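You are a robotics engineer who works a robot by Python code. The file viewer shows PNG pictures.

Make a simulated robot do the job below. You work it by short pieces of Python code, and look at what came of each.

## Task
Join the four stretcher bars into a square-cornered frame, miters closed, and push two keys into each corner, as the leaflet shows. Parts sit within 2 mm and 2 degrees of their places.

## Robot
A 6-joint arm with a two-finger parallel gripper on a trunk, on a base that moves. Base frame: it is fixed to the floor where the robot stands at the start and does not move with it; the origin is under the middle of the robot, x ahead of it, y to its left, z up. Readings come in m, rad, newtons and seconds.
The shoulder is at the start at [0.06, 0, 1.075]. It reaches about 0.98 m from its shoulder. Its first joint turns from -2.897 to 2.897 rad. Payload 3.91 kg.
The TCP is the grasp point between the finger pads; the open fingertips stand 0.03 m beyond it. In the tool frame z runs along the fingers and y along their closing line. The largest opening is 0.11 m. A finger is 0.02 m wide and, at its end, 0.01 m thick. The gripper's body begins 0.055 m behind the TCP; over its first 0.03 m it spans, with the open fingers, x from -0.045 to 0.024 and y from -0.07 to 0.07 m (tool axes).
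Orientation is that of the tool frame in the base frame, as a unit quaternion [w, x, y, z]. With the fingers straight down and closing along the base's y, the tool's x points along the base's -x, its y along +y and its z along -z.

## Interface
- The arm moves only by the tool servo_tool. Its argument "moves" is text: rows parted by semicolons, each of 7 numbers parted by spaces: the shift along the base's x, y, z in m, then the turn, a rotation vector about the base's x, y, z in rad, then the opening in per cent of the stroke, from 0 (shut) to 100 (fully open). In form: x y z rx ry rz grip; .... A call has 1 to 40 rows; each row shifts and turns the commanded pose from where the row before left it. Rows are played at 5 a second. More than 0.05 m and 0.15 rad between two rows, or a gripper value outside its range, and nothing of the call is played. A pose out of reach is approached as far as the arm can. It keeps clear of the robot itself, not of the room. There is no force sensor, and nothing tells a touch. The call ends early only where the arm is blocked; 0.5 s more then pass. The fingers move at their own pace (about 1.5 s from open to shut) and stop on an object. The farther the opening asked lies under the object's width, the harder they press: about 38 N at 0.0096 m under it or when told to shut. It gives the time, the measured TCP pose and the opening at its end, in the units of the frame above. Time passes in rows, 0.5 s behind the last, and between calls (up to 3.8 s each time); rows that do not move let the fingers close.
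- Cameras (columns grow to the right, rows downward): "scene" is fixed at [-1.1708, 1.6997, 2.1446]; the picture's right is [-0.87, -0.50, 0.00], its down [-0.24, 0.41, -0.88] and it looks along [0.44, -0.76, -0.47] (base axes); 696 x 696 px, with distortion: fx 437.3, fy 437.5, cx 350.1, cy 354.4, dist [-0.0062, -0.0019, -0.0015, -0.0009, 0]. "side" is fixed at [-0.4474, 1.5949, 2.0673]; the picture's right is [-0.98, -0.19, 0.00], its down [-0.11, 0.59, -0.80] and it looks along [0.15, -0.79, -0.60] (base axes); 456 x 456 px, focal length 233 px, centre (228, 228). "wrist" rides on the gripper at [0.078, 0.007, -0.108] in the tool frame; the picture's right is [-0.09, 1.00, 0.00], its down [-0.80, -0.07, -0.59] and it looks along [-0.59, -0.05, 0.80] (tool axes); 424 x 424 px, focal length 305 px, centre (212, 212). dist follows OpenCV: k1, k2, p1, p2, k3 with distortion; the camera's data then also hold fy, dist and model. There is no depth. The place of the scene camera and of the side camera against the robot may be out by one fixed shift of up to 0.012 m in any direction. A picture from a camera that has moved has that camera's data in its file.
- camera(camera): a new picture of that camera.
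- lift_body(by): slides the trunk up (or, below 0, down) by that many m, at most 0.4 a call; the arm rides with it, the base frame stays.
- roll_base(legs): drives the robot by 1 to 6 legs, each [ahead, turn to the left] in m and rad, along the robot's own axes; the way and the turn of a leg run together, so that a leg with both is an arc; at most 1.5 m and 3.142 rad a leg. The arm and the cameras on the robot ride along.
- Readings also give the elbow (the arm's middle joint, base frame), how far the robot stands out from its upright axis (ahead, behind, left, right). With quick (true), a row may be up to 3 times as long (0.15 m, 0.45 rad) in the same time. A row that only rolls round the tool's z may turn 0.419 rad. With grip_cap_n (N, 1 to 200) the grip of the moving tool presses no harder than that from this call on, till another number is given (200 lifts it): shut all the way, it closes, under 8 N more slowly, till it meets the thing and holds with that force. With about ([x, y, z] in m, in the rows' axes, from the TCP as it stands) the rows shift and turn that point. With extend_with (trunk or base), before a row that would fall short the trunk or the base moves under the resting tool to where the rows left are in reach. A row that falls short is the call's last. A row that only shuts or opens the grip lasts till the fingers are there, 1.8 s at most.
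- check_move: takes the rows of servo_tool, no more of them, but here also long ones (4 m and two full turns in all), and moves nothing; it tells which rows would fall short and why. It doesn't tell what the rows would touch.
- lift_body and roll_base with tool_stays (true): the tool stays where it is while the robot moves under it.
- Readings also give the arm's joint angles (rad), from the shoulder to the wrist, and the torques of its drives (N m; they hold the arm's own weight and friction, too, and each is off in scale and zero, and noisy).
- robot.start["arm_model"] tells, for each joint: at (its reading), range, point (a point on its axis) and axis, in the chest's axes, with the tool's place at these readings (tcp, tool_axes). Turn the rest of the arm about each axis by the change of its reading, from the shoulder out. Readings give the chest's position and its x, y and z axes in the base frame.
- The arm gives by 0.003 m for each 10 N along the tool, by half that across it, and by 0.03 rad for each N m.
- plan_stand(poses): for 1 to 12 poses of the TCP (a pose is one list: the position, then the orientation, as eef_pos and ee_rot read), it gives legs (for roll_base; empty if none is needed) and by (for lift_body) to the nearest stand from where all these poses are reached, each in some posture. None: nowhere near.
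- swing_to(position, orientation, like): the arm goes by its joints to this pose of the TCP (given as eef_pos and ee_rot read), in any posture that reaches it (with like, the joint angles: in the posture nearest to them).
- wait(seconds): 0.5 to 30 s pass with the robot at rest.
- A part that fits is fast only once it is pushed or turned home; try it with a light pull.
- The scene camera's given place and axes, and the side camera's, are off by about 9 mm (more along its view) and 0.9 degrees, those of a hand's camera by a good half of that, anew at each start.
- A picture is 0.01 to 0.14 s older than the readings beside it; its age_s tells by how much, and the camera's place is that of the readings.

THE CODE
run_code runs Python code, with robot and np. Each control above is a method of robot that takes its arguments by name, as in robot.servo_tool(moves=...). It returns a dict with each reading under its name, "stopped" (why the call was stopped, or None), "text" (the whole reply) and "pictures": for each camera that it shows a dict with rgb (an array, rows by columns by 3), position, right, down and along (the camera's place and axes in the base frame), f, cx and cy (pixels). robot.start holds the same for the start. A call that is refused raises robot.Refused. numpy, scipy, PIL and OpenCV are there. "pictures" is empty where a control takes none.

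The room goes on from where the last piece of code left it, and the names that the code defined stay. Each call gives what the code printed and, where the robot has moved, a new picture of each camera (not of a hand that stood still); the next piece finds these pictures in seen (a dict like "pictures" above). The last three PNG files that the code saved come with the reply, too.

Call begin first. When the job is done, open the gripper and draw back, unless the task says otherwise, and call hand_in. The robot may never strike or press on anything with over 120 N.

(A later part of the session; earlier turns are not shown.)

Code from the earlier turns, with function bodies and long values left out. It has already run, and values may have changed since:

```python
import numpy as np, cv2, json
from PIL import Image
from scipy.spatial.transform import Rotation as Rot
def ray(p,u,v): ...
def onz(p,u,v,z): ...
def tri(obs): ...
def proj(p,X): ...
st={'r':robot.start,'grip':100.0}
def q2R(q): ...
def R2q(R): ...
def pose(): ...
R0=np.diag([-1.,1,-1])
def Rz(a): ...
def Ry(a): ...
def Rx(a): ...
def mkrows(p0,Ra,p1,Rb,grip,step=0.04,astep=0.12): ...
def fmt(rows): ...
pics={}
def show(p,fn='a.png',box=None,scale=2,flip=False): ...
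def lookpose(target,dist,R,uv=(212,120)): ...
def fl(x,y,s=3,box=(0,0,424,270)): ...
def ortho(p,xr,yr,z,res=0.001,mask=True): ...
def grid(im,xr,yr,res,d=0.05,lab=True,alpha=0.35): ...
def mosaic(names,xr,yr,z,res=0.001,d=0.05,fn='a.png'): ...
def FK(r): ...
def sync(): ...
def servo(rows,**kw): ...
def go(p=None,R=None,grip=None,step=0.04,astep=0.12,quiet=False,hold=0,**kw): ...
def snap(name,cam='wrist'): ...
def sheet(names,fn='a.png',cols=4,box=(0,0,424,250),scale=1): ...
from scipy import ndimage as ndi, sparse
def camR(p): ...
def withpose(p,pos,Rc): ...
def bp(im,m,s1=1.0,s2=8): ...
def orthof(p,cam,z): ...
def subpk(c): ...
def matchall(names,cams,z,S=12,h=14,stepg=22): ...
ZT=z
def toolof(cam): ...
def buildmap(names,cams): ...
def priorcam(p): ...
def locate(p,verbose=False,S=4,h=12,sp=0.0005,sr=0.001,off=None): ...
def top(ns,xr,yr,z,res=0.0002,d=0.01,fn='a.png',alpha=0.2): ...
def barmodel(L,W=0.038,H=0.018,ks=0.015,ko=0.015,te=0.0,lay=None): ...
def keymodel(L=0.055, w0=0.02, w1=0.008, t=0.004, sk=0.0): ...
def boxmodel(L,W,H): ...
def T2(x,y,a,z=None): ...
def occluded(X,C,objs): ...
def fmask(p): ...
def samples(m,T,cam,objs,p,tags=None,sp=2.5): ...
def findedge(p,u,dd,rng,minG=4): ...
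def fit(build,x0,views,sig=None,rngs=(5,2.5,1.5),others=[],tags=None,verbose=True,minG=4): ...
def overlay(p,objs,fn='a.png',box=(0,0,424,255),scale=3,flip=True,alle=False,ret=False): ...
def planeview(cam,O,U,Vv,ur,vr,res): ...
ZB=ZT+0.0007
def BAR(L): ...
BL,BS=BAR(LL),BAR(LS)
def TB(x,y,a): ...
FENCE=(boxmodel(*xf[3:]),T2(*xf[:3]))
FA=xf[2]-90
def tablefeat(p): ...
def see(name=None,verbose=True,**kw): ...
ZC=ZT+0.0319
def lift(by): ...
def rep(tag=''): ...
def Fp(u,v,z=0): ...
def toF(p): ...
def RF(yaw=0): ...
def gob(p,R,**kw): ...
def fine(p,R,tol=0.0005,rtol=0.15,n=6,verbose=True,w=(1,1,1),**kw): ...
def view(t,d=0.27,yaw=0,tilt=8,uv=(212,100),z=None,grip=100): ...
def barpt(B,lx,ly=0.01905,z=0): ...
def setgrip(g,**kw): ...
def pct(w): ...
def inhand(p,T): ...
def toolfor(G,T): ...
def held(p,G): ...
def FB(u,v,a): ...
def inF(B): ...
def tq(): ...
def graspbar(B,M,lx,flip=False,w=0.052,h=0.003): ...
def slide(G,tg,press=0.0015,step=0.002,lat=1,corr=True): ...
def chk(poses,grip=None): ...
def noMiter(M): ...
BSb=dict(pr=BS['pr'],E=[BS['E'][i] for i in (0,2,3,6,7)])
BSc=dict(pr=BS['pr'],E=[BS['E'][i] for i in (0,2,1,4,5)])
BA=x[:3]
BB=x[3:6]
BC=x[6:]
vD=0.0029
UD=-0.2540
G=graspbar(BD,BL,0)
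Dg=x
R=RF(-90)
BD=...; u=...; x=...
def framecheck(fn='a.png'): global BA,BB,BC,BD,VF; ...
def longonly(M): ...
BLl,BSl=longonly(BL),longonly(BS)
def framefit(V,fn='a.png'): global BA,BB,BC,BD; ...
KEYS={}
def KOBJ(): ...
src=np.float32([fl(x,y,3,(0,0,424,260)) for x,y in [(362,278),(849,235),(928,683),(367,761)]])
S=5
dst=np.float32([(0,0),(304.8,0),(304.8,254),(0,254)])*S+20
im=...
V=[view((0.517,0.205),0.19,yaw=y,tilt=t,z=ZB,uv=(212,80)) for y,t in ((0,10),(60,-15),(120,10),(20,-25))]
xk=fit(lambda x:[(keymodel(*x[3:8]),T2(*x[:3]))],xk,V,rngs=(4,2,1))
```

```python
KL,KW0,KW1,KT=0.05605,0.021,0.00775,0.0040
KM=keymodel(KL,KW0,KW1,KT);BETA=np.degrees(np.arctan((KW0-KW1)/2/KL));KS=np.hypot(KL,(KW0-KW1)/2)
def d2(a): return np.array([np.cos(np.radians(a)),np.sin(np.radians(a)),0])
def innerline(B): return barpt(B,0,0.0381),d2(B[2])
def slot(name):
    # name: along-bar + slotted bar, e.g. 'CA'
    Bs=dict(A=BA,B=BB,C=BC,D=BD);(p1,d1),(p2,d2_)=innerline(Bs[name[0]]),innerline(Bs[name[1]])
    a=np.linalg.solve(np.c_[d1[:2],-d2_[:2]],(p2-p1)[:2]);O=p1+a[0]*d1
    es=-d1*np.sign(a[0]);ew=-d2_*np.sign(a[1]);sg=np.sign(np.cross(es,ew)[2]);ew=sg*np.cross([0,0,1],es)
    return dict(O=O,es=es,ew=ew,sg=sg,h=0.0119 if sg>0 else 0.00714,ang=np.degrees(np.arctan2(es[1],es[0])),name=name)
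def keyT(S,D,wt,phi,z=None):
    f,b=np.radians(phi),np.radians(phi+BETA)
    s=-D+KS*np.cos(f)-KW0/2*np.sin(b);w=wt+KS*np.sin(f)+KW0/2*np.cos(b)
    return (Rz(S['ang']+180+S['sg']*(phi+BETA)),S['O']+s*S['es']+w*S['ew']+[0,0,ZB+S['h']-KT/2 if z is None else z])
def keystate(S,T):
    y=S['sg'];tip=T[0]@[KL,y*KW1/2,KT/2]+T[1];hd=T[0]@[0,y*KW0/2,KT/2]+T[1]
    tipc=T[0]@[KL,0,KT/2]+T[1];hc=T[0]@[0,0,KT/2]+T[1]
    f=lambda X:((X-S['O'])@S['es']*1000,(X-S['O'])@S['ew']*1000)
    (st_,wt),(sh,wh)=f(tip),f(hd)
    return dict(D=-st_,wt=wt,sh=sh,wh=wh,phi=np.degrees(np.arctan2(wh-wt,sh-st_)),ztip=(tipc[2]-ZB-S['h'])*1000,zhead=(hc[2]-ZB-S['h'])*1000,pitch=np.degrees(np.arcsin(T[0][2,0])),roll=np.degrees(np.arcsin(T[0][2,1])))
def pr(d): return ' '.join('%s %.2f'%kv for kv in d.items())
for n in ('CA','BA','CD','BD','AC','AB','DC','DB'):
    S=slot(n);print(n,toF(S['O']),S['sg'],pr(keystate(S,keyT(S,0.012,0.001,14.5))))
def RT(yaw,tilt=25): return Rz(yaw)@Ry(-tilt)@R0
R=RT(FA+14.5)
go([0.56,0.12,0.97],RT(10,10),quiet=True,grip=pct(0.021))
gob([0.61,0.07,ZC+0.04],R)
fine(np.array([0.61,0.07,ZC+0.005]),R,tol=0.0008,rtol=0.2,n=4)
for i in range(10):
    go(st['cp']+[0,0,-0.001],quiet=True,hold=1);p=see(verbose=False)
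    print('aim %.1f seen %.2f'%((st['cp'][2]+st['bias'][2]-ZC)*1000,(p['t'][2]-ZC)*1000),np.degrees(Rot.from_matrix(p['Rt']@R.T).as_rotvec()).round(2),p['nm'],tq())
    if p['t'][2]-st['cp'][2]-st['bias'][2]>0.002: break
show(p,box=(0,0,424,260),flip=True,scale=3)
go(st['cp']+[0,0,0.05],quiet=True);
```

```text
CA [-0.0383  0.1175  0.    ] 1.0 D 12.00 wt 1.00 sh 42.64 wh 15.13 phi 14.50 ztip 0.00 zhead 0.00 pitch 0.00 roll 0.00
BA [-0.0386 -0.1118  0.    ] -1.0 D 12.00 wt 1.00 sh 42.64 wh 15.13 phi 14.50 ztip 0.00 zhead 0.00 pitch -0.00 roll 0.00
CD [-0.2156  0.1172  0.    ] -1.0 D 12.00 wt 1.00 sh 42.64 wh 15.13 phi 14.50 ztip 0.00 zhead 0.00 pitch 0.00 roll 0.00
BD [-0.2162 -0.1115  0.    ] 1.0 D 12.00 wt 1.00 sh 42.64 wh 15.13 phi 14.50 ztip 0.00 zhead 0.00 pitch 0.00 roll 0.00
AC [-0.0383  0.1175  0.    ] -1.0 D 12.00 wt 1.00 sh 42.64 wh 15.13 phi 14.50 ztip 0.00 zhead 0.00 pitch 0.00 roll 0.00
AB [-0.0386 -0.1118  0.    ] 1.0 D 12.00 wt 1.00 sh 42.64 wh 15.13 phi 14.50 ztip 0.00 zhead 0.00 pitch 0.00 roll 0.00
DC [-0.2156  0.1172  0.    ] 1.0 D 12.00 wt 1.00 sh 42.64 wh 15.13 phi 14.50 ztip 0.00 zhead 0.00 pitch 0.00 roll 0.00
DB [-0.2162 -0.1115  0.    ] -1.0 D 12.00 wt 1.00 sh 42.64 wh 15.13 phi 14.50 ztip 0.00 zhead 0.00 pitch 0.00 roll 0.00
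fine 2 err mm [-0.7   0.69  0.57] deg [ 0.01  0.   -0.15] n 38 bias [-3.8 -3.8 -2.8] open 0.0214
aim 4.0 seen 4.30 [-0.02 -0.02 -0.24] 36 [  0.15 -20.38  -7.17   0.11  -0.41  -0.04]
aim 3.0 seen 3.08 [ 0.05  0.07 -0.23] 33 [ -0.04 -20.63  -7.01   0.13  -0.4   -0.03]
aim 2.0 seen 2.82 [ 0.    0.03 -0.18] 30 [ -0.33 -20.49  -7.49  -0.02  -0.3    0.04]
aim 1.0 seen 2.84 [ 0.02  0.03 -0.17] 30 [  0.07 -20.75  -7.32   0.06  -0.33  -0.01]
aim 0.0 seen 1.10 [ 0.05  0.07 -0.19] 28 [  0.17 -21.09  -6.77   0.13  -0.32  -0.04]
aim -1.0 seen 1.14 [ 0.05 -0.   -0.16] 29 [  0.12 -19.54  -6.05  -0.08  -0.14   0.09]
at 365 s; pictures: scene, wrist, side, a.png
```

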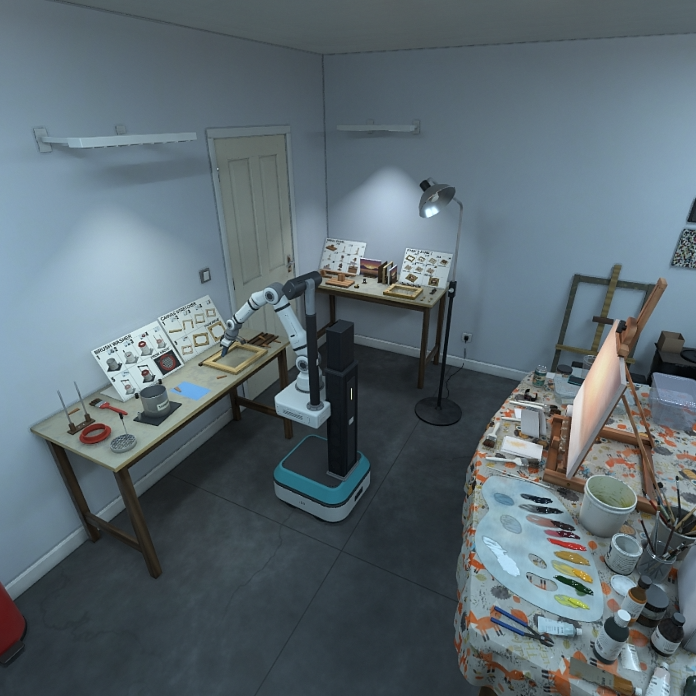

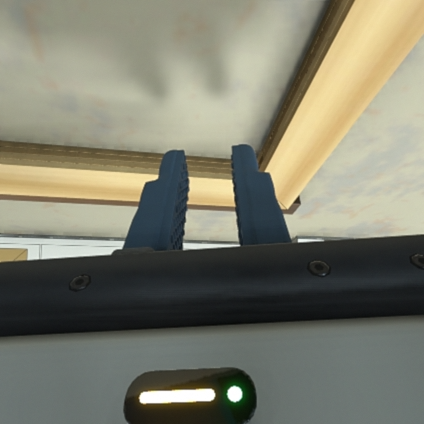

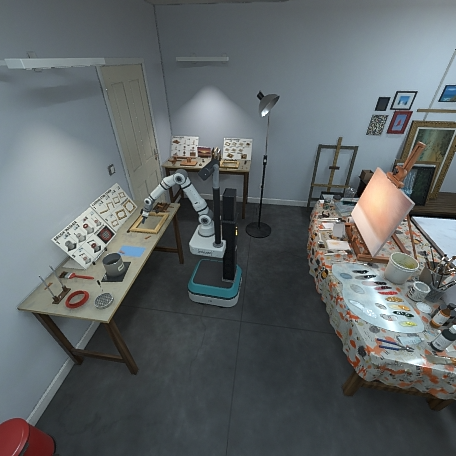

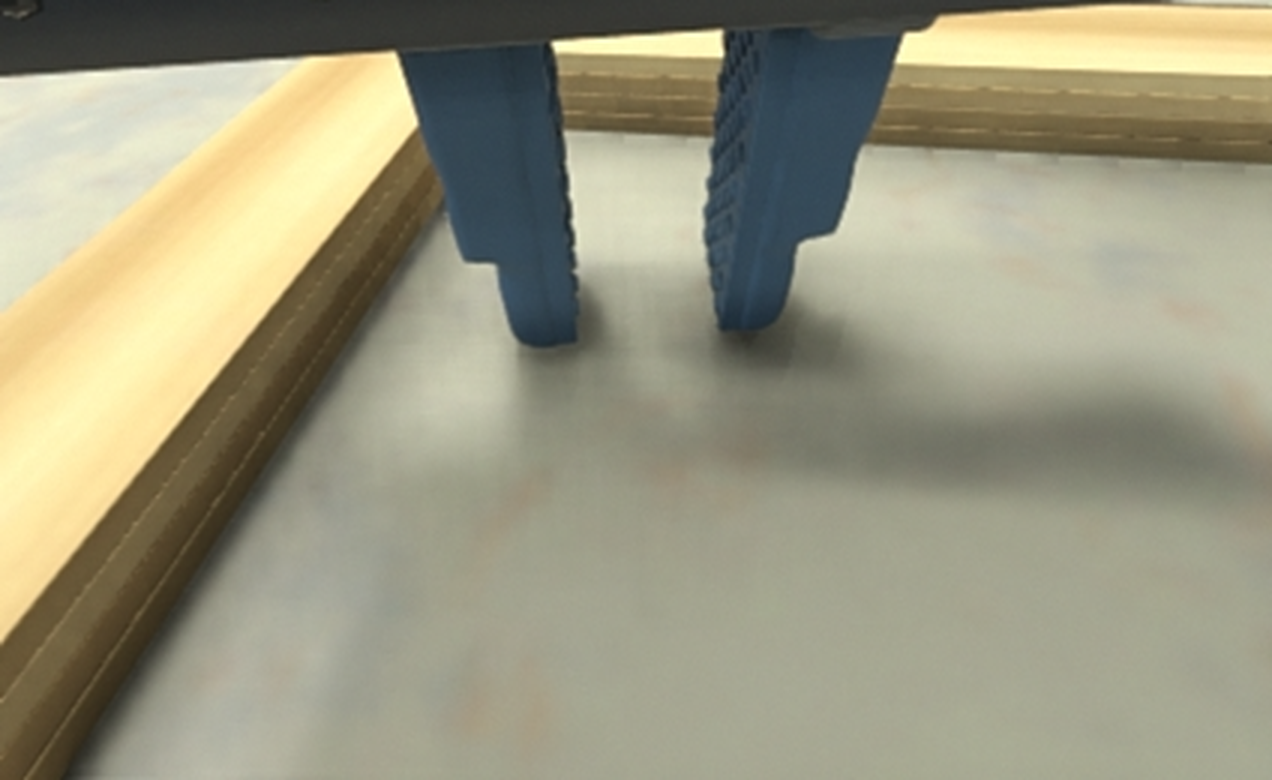

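```python
ZC25=ZC+0.0011
def rebase():
    st['cp']=st['cp']+st['bias'];st['bias']=np.zeros(3)
    st['cR']=Rot.from_rotvec(st['rb']).as_matrix()@st['cR'];st['rb']=np.zeros(3)
rebase()
def yawof(R): return np.degrees(np.arctan2(R[1,0],R[0,0]))
def toolyaw(R=None):
    R=st['cR'] if R is None else R
    return np.degrees(np.arctan2(-R[0,1],R[1,1]))
def wrap(a): return (a+180)%360-180
def travel(p,R,z=None,grip=None,step=0.04):
    """up, over with the yaw unwound relative to the arm, and to above p"""
    z=ZC+0.06 if z is None else z
    c=st['cp']+st['bias']
    if c[2]<z-0.005: go([*st['cp'][:2],z-st['bias'][2]],quiet=True,step=0.025)
    az=lambda q:np.degrees(np.arctan2(q[1]-st.get('sy',0),q[0]-st.get('sx',0.06)))
    y0=az(c)+wrap(toolyaw()-az(c));y1=az(p)+wrap(toolyaw(R)-az(p))
    c=st['cp']+st['bias'];tgt=np.array([p[0],p[1],max(z,p[2])])
    if abs(y1-y0)>120:
        gob((c+tgt)/2,Rz((y0+y1)/2)@R0,grip=grip,step=step)
    gob(tgt,R,grip=grip,step=step)
def graspt(T,sg,a):
    b=np.radians(BETA);c=np.array([0,sg*KW0/2,0])+a*np.array([np.cos(b),-sg*np.sin(b),0])+0.01043*np.array([-np.sin(b),-sg*np.cos(b),0])
    return T[0]@c+T[1],yawof(T[0])-sg*BETA
def fitkey(x0,V,z=None,rngs=(4,2,1.2),others=[],verbose=True):
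    z=ZB if z is None else z
    return fit(lambda x:[(KM,T2(*x,z))],x0,V,rngs=rngs,others=others,verbose=verbose)
def fithand(p,G,sig=(0.002,0.001,0.0003,0.01,0.05,0.05),rngs=(4,2,1.2),others=[]):
    # shifts in the key's own axes about a point near its head
    c=np.array([0.005,0,KT/2])
    def mk(x):
        R=G[0]@Rot.from_rotvec(x[3:]).as_matrix();return (R,G[1]+G[0]@(c+x[:3])-R@c)
    x=fit(lambda x:[(KM,held(p,mk(x)))],np.zeros(6),[p],sig=sig,rngs=rngs,verbose=False,others=others)
    print('  in hand: shift mm',(x[:3]*1000).round(2),'roll,pitch,yaw',np.degrees(x[3:]).round(2),'n',len(fit.e),'med %.2f'%np.median(np.abs(fit.e)),'sd',(fit.sd[:3]*1000).round(2),np.degrees(fit.sd[3:]).round(2))
    return mk(x)
def pickflat(xk,sg,z=None,flip=False,w=0.034,a=0.003,cap=8):
    z=ZB if z is None else z
    c,yaw=graspt(T2(*xk,z),sg,a);R=Rz(yaw+(180 if flip else 0))@R0;zc=ZC+z-ZB
    travel([*c[:2],zc+0.05],R,grip=pct(w))
    p=fine(np.r_[c[:2],zc+0.02],R,tol=0.001,rtol=0.4,n=2,verbose=False)
    xk=fitkey(xk,[p],z);c,yaw=graspt(T2(*xk,z),sg,a);R=Rz(yaw+(180 if flip else 0))@R0
    fine(np.r_[c[:2],zc+0.003],R,tol=0.0008,rtol=0.4,n=2,verbose=False,step=0.01)
    p=fine(np.r_[c[:2],zc+0.0005],R,tol=0.00042,rtol=0.5,n=6,w=(0.4,0.4,1))
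    setgrip(0,grip_cap_n=cap);o=setgrip(0)
    p=see(verbose=False);x=fitkey(xk,[p],z);print('open',o,'tips above surface %.2f'%((p['t'][2]-zc)*1000))
    return inhand(p,T2(*x,z))
K1=np.array([0.53644,0.2293,-124.0])
G=pickflat(K1,+1)
overlay(st['p'],[(KM,held(st['p'],G))],'a.png',box=(130,110,290,255),scale=6)
go(st['cp']+[0,0,0.04],step=0.01,quiet=True)
p=see();G2=fithand(p,G);overlay(p,[(KM,held(p,G2))],'b.png',box=(130,110,290,255),scale=6)
```

```text
fit [   0.53712    0.22948 -124.0561 ] n 79 med|e| 0.17 sd [0.00009 0.00009 0.18022]
fine 1 err mm [0.17 0.36 0.07] deg [0.17 0.12 0.05] n 25 bias [-0.3  0.6 -0.5] open 0.0347
fit [   0.53636    0.2292  -123.83128] n 41 med|e| 0.04 sd [0.00012 0.00011 0.26037]
open 0.0201 tips above surface 0.60
loc n 44 tool [0.5368 0.2304 0.8922] vs prior [ 0.32 -0.43  0.24] vs cmd [0.5  2.88 1.04] sd [0.08 0.11 0.21]
  in hand: shift mm [ 0.07  0.14 -0.  ] roll,pitch,yaw [-0.   -0.1  -0.19] n 43 med 0.04 sd [0.25 0.11 0.3 ] [0.56 2.22 0.58]
at 378 s; pictures: scene, wrist, side, a.png, b.png
```

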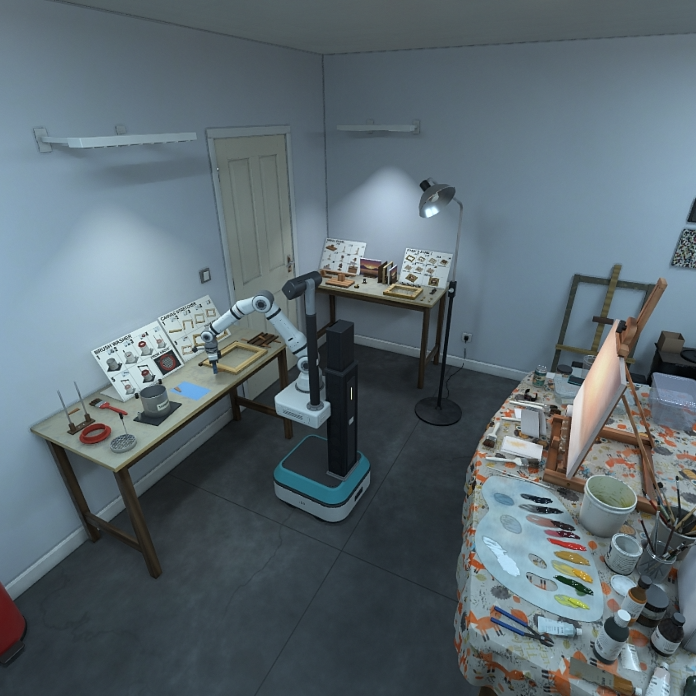

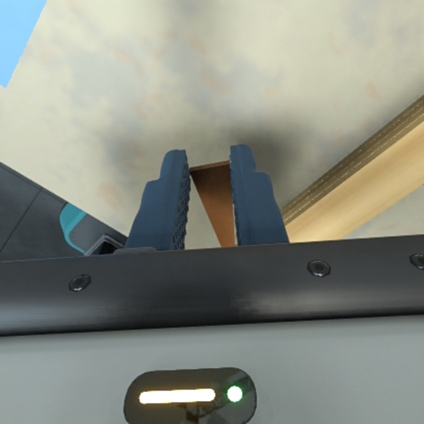

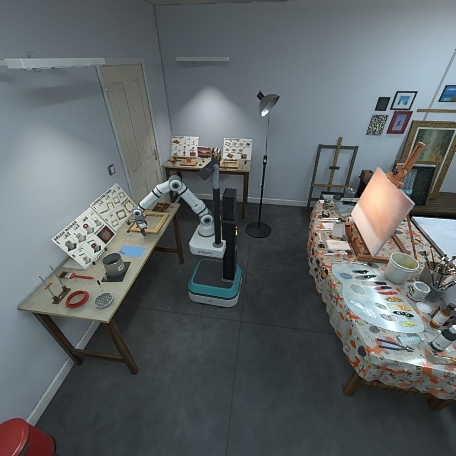

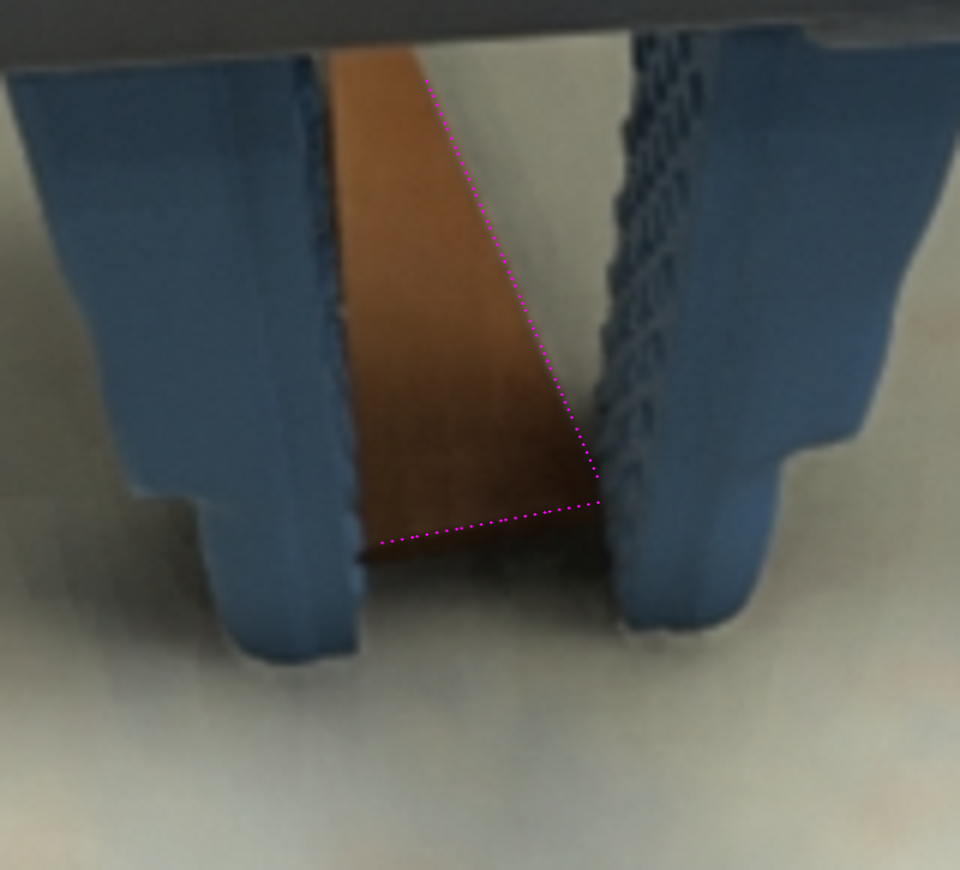

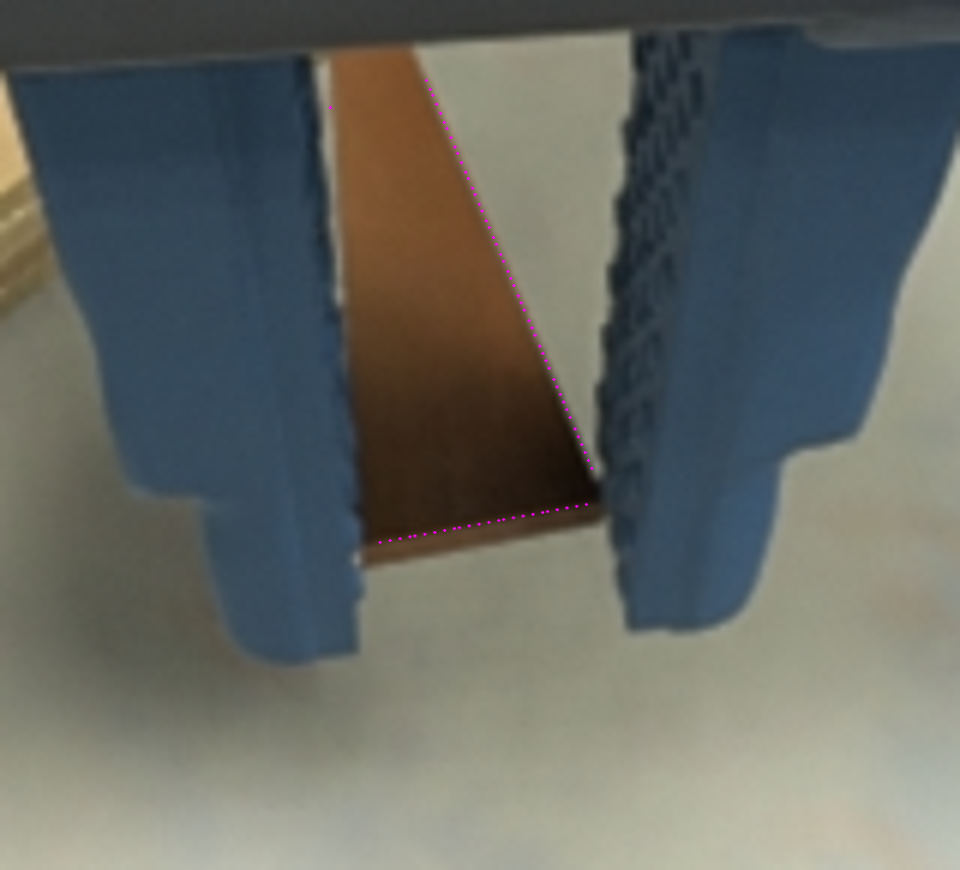

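```python
ZS=ZT+0.0131
STG=np.r_[Fp(0.0105,0.186)[:2],FA-90]
def placeflat(G,xk,z,w=0.030):
    t,R=toolfor(G,T2(*xk,z))
    travel(t+[0,0,0.04],R)
    fine(t+[0,0,0.012],R,tol=0.0008,rtol=0.4,n=3,verbose=False)
    fine(t+[0,0,0.0025],R,tol=0.0007,rtol=0.4,n=3,verbose=False,step=0.005)
    fine(t+[0,0,0.0004],R,tol=0.0006,rtol=0.5,n=3,w=(0.6,0.6,1))
    setgrip(pct(w));go(st['cp']+[0,0,0.025],step=0.01,quiet=True)
placeflat(G,STG,ZS)
V=[view(Fp(0.01,0.16),0.19,yaw=y,tilt=t,z=ZS,uv=(212,80)) for y,t in ((-90,-25),(-50,10),(0,-20))]
x=fit(lambda x:[(KM,T2(*x))],np.r_[STG,ZS],V,rngs=(4,2,1.2),others=[(BL,TB(*BA))]);print(inF(x[:3]),'z above ZB',(x[3]-ZB)*1000,[v['nm'] for v in V])
overlay(V[0],[(KM,T2(*x)),FENCE],'a.png',box=(130,10,300,150),scale=7);overlay(V[2],[(KM,T2(*x)),FENCE],'b.png',box=(130,10,300,150),scale=7)
```

```text
fine 3 err mm [ 0.51  0.07 -0.83] deg [ 0.   -0.1   0.17] n 63 bias [0.4 0.6 1.4] open 0.02
fit [  0.72556   0.19443 -88.24278   0.8322 ] n 287 med|e| 0.12 sd [0.00004 0.00004 0.07869 0.00006]
[ 11.02 186.14 -91.01] z above ZB 13.216442327893985 [16, 5, 42]
at 392 s; pictures: scene, wrist, side, a.png, b.png
```

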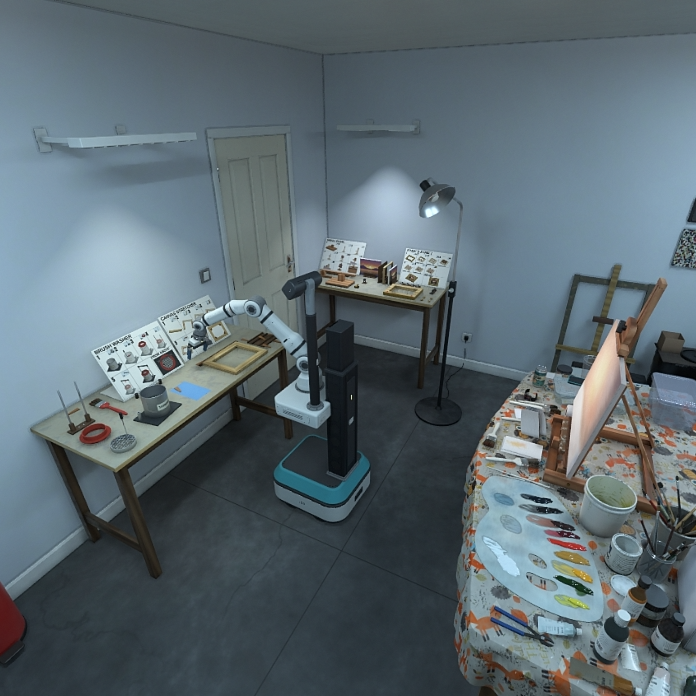

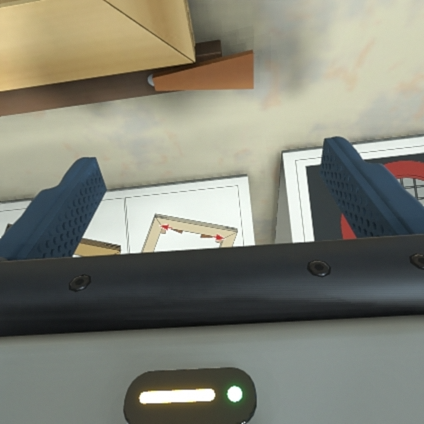

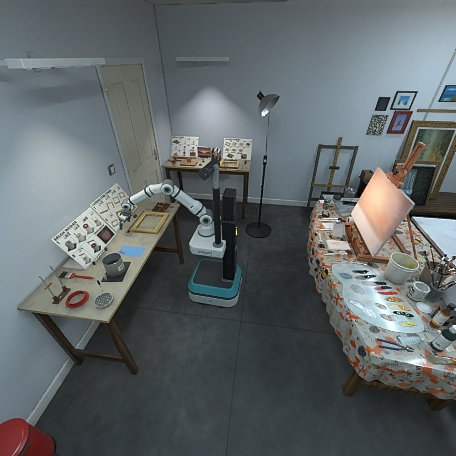

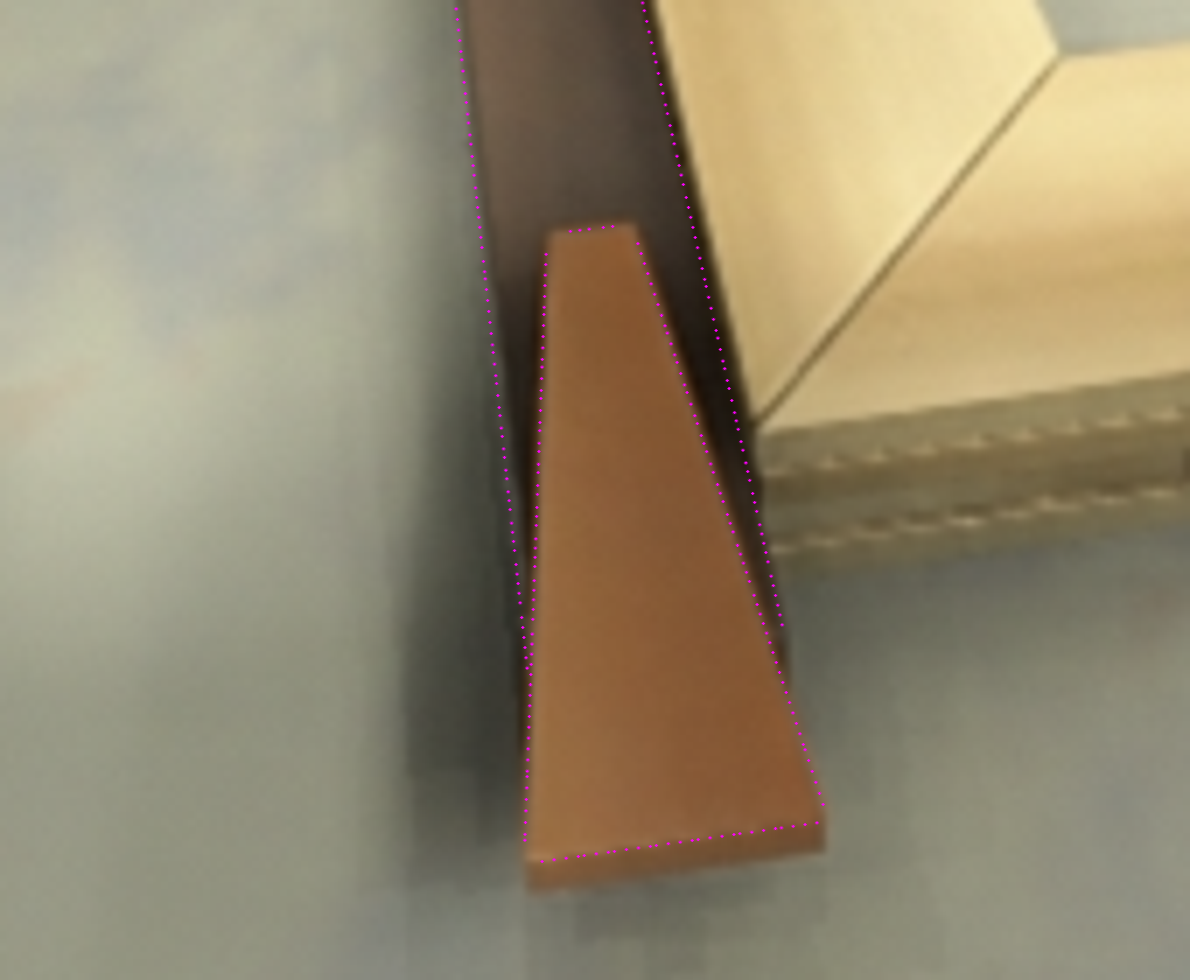

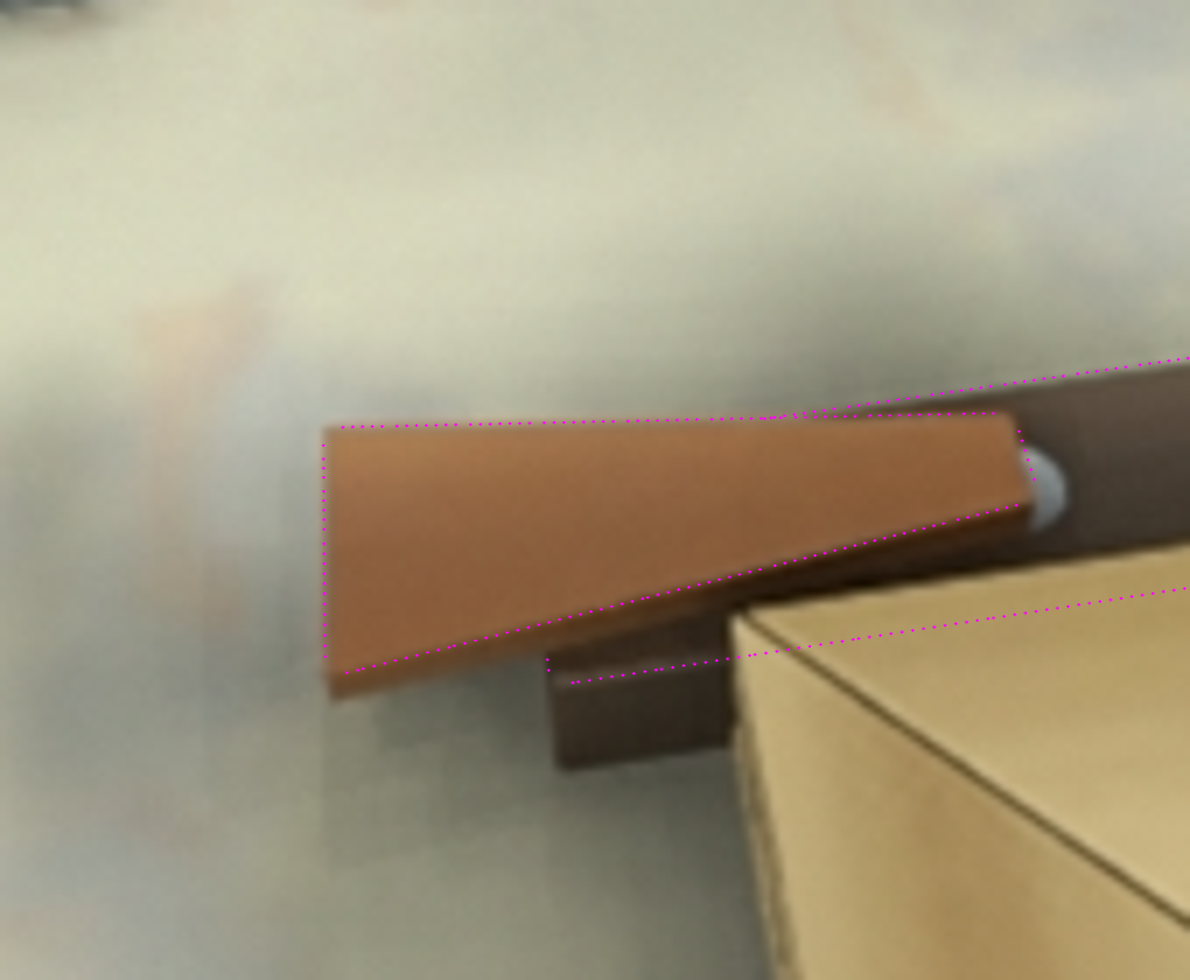

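```python
def T6(x): return (Rz(x[2])@Ry(-x[4])@Rx(x[5]),np.array([x[0],x[1],x[3]]))
x6=fit(lambda x:[(KM,T6(x))],np.r_[x,0,0],V,rngs=(3,2,1.2),others=[(BL,TB(*BA))]);print(inF(x6[:3]),'head z',(x6[3]-ZB)*1000,'pitch up',x6[4],'roll',x6[5])
overlay(V[1],[(KM,T6(x6)),FENCE],'a.png',box=(130,10,300,150),scale=7)
Va=view(Fp(0.01,0.155),0.185,yaw=0,tilt=-42,z=ZS,uv=(212,40))
overlay(Va,[],'b.png',box=(150,5,280,85),scale=10)
```

```text
fit [  0.72555   0.19444 -88.20088   0.83225  -0.18188  -0.08239] n 287 med|e| 0.11 sd [0.00005 0.00004 0.08857 0.00009 0.19715 0.41486]
[ 11.   186.15 -90.96] head z 13.269568900272532 pitch up -0.18188471284857133 roll -0.08239171462664828
at 394 s; pictures: scene, wrist, side, a.png, b.png
```

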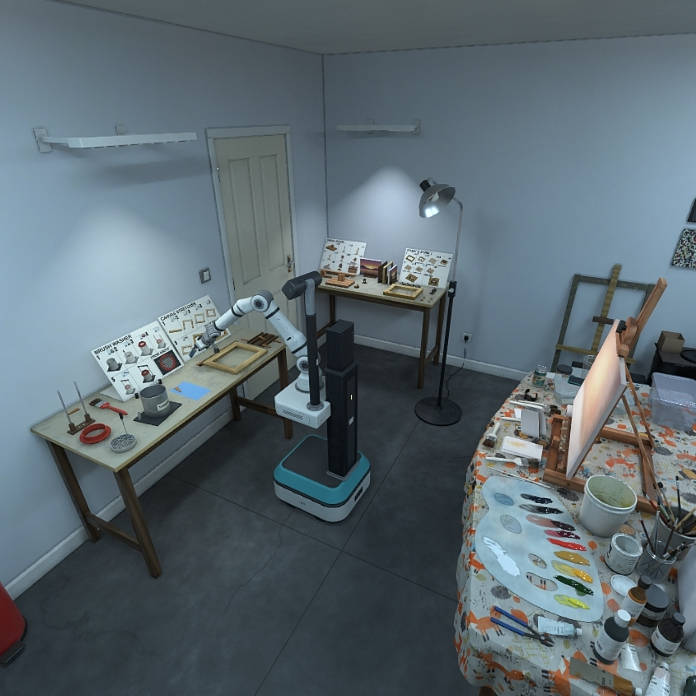

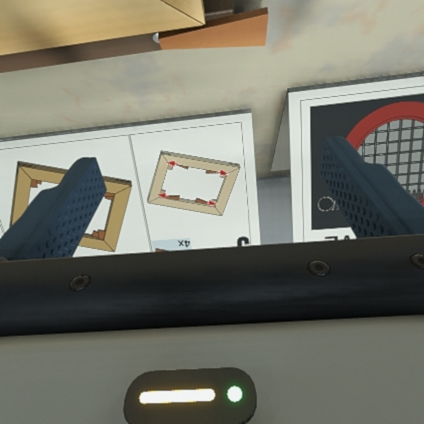

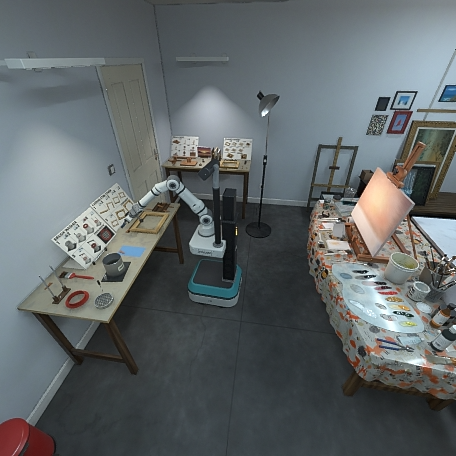

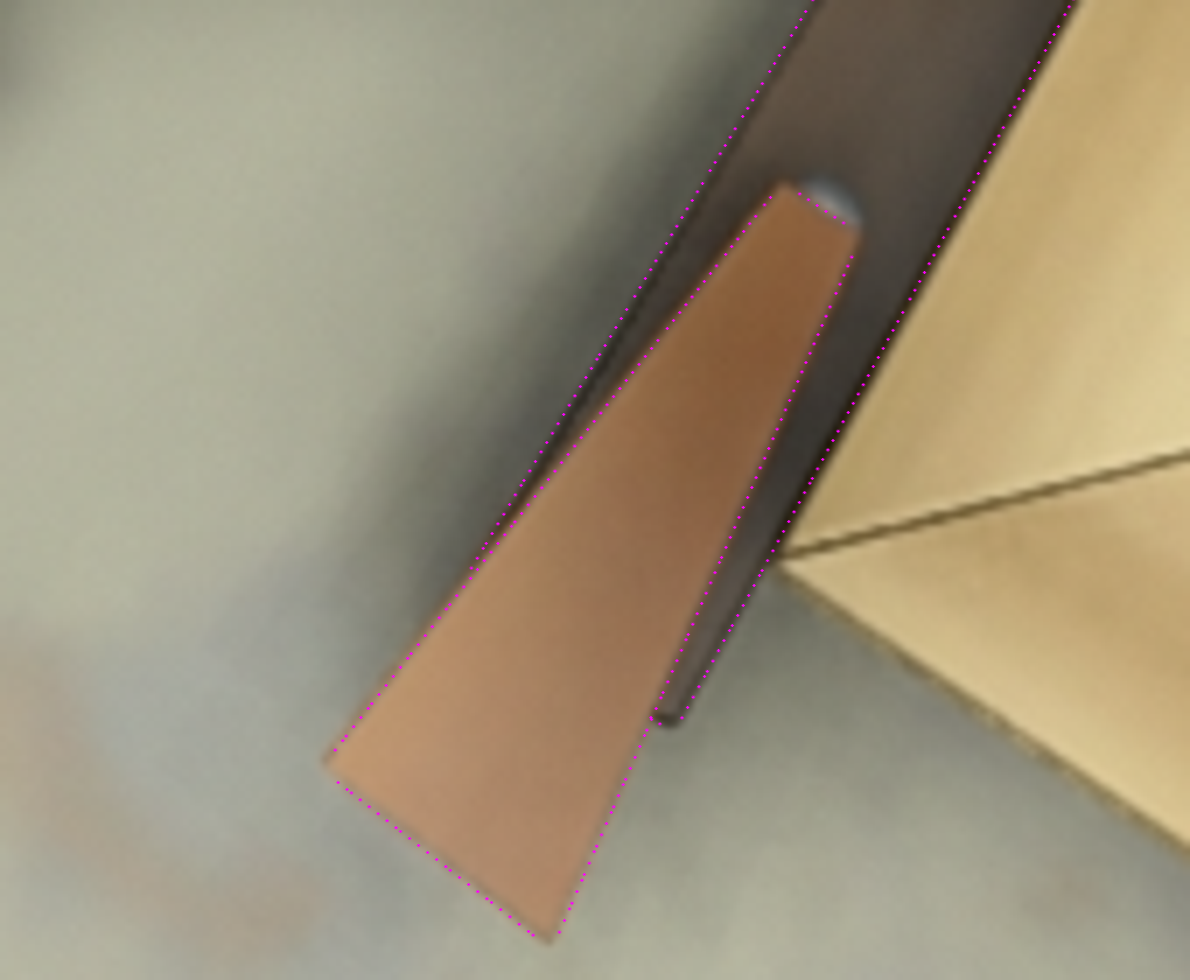

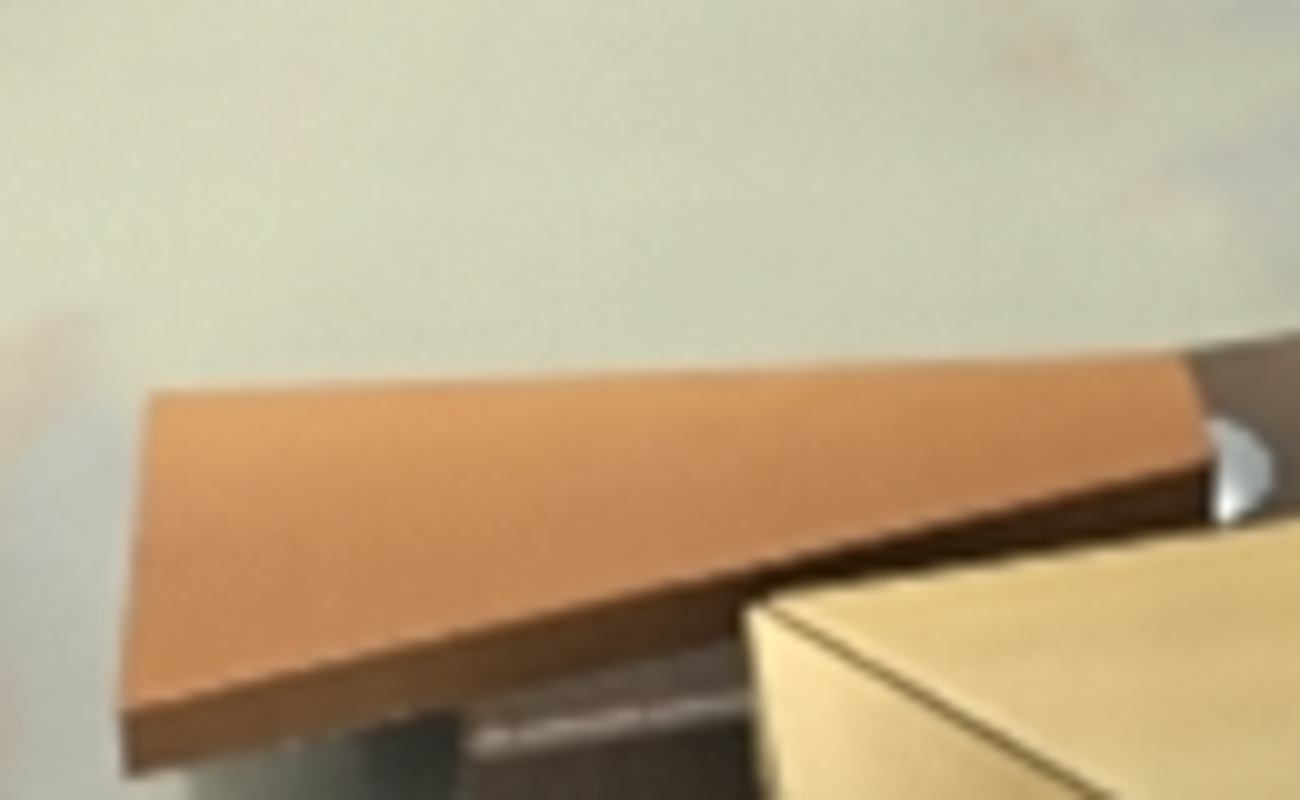

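```python
T=T2(*x);R_,t_=T
e=Rz(-BETA*-1)@[1,0,0]
A_=R_@[0,-KW0/2,KT]+t_;B_=R_@[KL,-KW1/2,KT]+t_;U=(B_-A_)/np.linalg.norm(B_-A_)
im=planeview(Va['cam'],A_,U,np.array([0,0,1.]),(0.002,0.012),(-0.007,0.003),0.0001).astype(float).mean(1)
g=np.linalg.norm(ndi.gaussian_filter1d(im,2,axis=0,order=1),axis=1);pk=[i for i in range(1,len(g)-1) if g[i]>g[i-1] and g[i]>g[i+1] and g[i]>2];print('edges mm',[round(3-0.1*i,2) for i in pk])
ZS=ZB+0.0132
def regrip(xk,S,cap=5):
    sg=S['sg'];zt=ZC25+(ZS+KT/2-ZB)-S['h']
    def tgt(xk):
        c,yaw=graspt(T2(*xk,ZS),sg,-0.0105);return np.r_[c[:2],zt],RT(yaw)
    c,R=tgt(xk)
    travel(c+[0,0,0.04],R,grip=pct(0.032),z=ZC+0.045)
    p=fine(c+[0,0,0.018],R,tol=0.001,rtol=0.3,n=2,verbose=False)
    xk=fitkey(xk,[p],ZS,others=[(BL,TB(*BA))]);c,R=tgt(xk)
    p=fine(c,R,tol=0.00025,rtol=0.3,n=12,w=(0.3,0.3,1),step=0.006)
    setgrip(0,grip_cap_n=cap);o=setgrip(0)
    p=see(verbose=False);x=fitkey(xk,[p],ZS);print('open',o,'height error %.2f'%((p['t'][2]-zt)*1000),'n',p['nm'],p['sd'].round(2),'moved',inF(x)-inF(xk))
    G=inhand(p,T2(*x,ZS));st['pg']=p
    return G
S=slot('CA')
G=regrip(x[:3],S)
overlay(st['p'],[(KM,held(st['p'],G))],'a.png',box=(130,110,290,255),scale=6)
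go(st['cp']+[0,0,0.035],step=0.008,quiet=True)
p=see();G2=fithand(p,G);overlay(p,[(KM,held(p,G2))],'b.png',box=(130,110,290,255),scale=6)
```

```text
edges mm [0.3, -3.5]
fit [  0.72572   0.1938  -88.66895] n 59 med|e| 0.14 sd [0.00012 0.00019 0.23858]
fine 6 err mm [0.67 0.36 0.23] deg [-0.3  -0.01  0.04] n 47 bias [-0.5  2.9  0.6] open 0.0319
fit [  0.72631   0.19307 -89.74022] n 47 med|e| 0.14 sd [0.0002  0.00013 0.37655]
open 0.0203 height error 0.55 n 48 [0.05 0.09 0.1 ] moved [ 0.55 -0.76 -1.07]
loc n 76 tool [0.7258 0.2058 0.8898] vs prior [ 0.41  0.2  -0.12] vs cmd [-1.59  3.28  0.81] sd [0.06 0.09 0.1 ]
  in hand: shift mm [0.15 0.41 0.01] roll,pitch,yaw [ 0.01 -1.03  0.16] n 39 med 0.05 sd [0.47 0.14 0.28] [0.56 0.27 0.26]
at 408 s; pictures: scene, wrist, side, a.png, b.png
```

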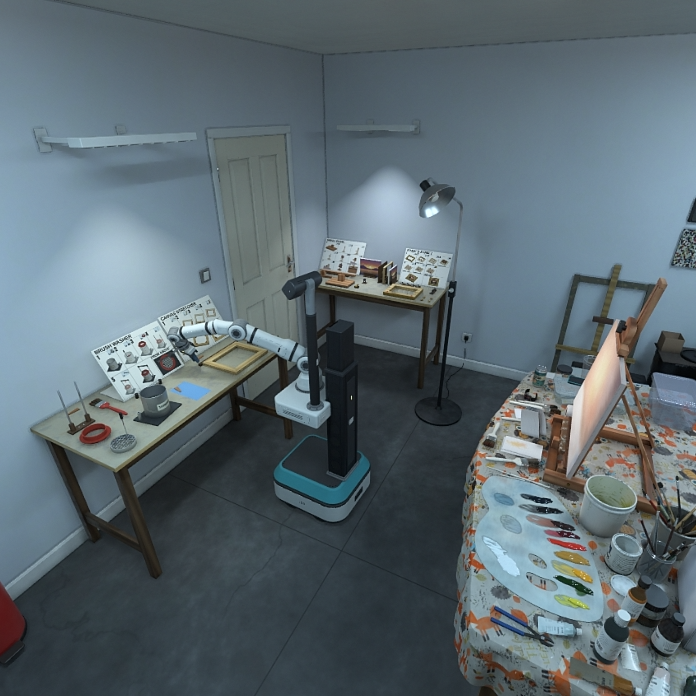

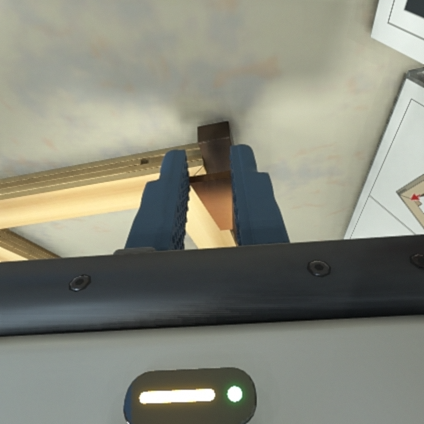

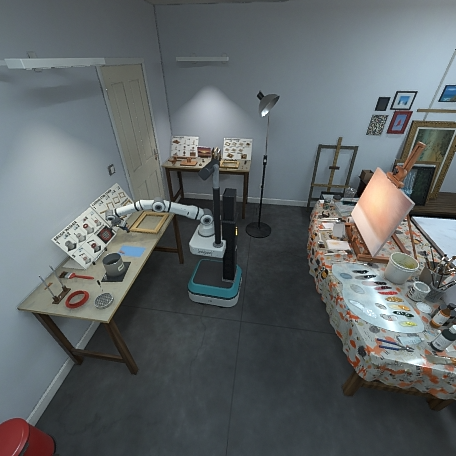

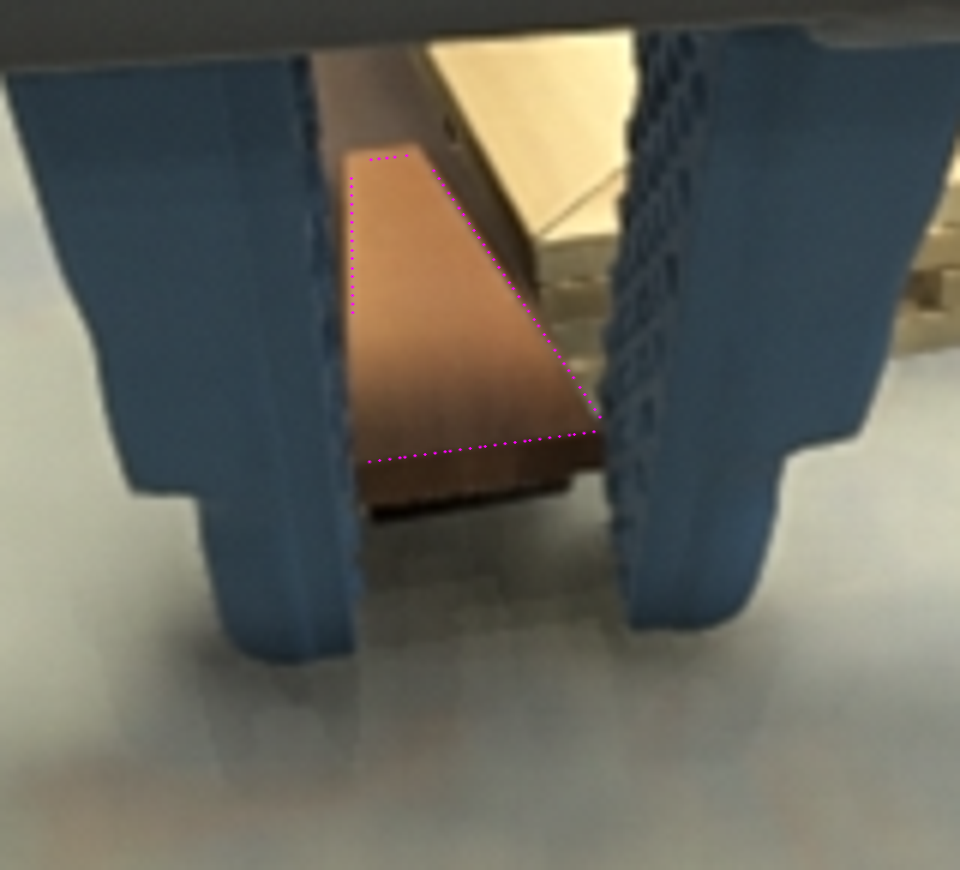

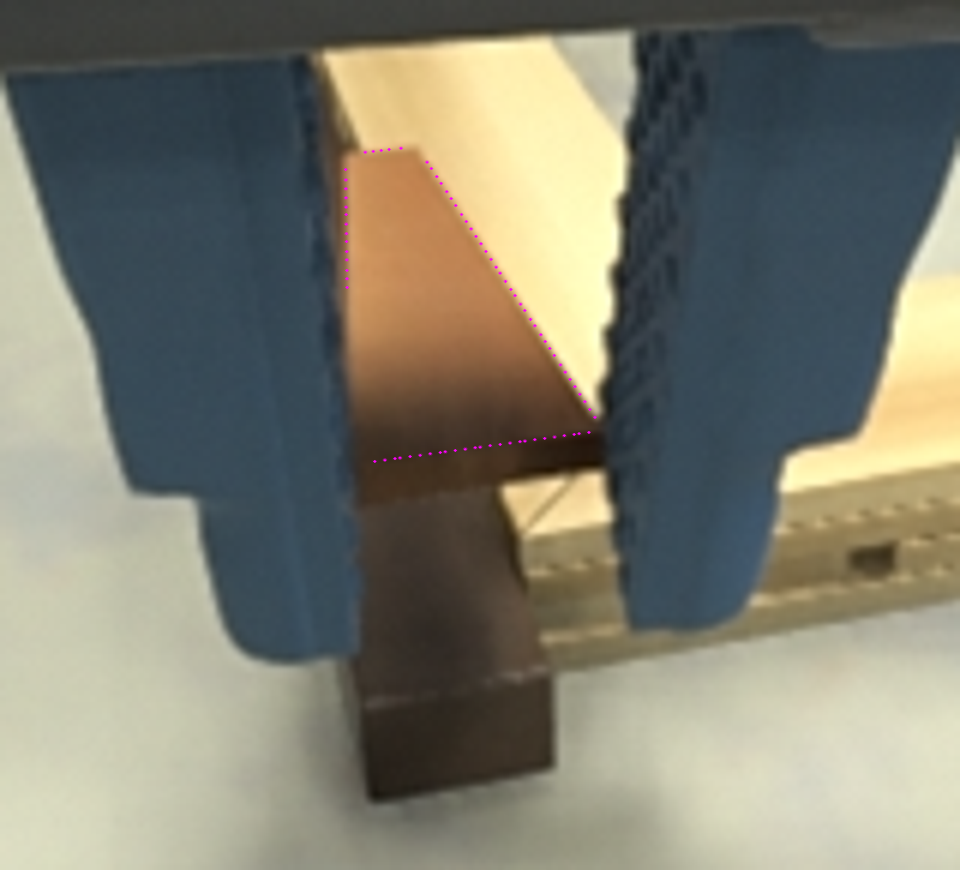

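```python
FC=np.array([0.0095,0,0.0312])
def toolslot(G,S,D,wt,phi,dz=0):
    T=keyT(S,D,wt,phi);t,R=toolfor(G,T)
    piv=T[0]@[KL-0.004,0,KT/2]+T[1]
    # level the tool's closing axis
    fw=np.cross(R[:,1],[0,0,1]);fw/=np.linalg.norm(fw)
    Q=Rot.from_rotvec(fw*-np.arcsin(R[2,1])*np.sign(np.cross(fw,R[:,1])[2])).as_matrix();t=piv+Q@(t-piv);R=Q@R
    t=t+[0,0,dz];piv=piv+[0,0,dz];ax=R[:,1]
    for i in range(3):
        f=t+R@FC;a=(ZB-f[2])/np.cross(ax,f-piv)[2];Q=Rot.from_rotvec(ax*a).as_matrix();t=piv+Q@(t-piv);R=Q@R
    return t,R
def FRAME(): return [(BL,TB(*BA)),(BS,TB(*BB)),(BS,TB(*BC)),(BL,TB(*BD))]
def kshow(p,G,fn='a.png',box=(170,165,260,250),scale=11,ret=False,alle=True):
    a=overlay(p,[],box=box,scale=scale,ret=True);b=overlay(p,[(KM,held(p,G))]+FRAME()+KOBJ(),box=box,scale=scale,ret=True,alle=alle)
    im=np.hstack([np.array(a),np.array(b)])
    if ret: return im
    Image.fromarray(im).save(fn)
def kslide(G,S,D,wt,phi,dz=0,press=0.0015,gain=0.6,step=0.0015):
    t,R=toolslot(G,S,D,wt,phi,dz)
    gob(t-[0,0,press],R,step=step,hold=1)
    p=see(verbose=False);e=p['t']-t;er=Rot.from_matrix(p['Rt']@R.T).as_rotvec()
    st['bias']=st['bias']+gain*(e@S['ew'])*S['ew'];st['rb']=st['rb']+gain*er
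    ks=keystate(S,held(p,G))
    print('aim D %.1f:'%(D*1000),pr(ks),'| tips %.2f'%(((p['t']+p['Rt']@FC)[2]-ZB)*1000),'n',p['nm'],'rot',np.degrees(er).round(2))
    return p,ks
G=G2;S=slot('CA')
t,R=toolslot(G,S,-0.012,0.002,15);print(t,pr(keystate(S,(R@G[0],t+R@G[1]))))
travel(t+[0,0,0.035],R,z=ZC+0.04,step=0.025)
p=fine(t+[0,0,0.025],R,tol=0.0008,rtol=0.25,n=3)
p=fine(t+[0,0,0.002],R,tol=0.0007,rtol=0.2,n=4,step=0.005)
G=fithand(p,G)
for D in (-0.010,-0.006,-0.003):
    p,ks=kslide(G,S,D,0.0015,14.5)
G1=fithand(p,G)
kshow(p,G,scale=8)
```

```text
[0.6061 0.0899 0.8513] D -12.00 wt 2.00 sh 66.51 wh 16.61 phi 15.00 ztip 0.05 zhead -0.70 pitch 0.77 roll 0.06
fine 3 err mm [ 0.42 -0.11 -0.18] deg [0.03 0.14 0.3 ] n 32 bias [-1.5  1.9  0.2] open 0.0203
fine 4 err mm [ 0.15  0.82 -0.03] deg [ 0.18 -0.34 -0.07] n 25 bias [-1.8  2.5  0.2] open 0.0203
  in hand: shift mm [-0.48 -0.01  0.07] roll,pitch,yaw [-0.16 -0.46  0.22] n 52 med 0.10 sd [0.42 0.14 0.28] [0.47 0.27 0.26]
aim D -10.0: D -9.54 wt 1.53 sh 64.14 wh 15.82 phi 14.66 ztip 0.20 zhead -0.62 pitch 0.84 roll -0.14 | tips 0.11 n 25 rot [-0.06 -0.06  0.16]
aim D -6.0: D -6.30 wt 0.99 sh 60.88 wh 15.33 phi 14.72 ztip 0.39 zhead -0.34 pitch 0.74 roll 0.03 | tips 0.41 n 24 rot [0.06 0.1  0.23]
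aim D -3.0: D -2.25 wt 2.15 sh 56.98 wh 15.92 phi 14.12 ztip 0.19 zhead -0.60 pitch 0.81 roll -0.11 | tips 0.14 n 24 rot [-0.04 -0.02 -0.38]
  in hand: shift mm [-0.14  0.03  0.09] roll,pitch,yaw [-0.11  0.04 -0.08] n 52 med 0.11 sd [0.42 0.15 0.28] [0.48 0.37 0.27]
at 419 s; pictures: scene, wrist, side, a.png
```

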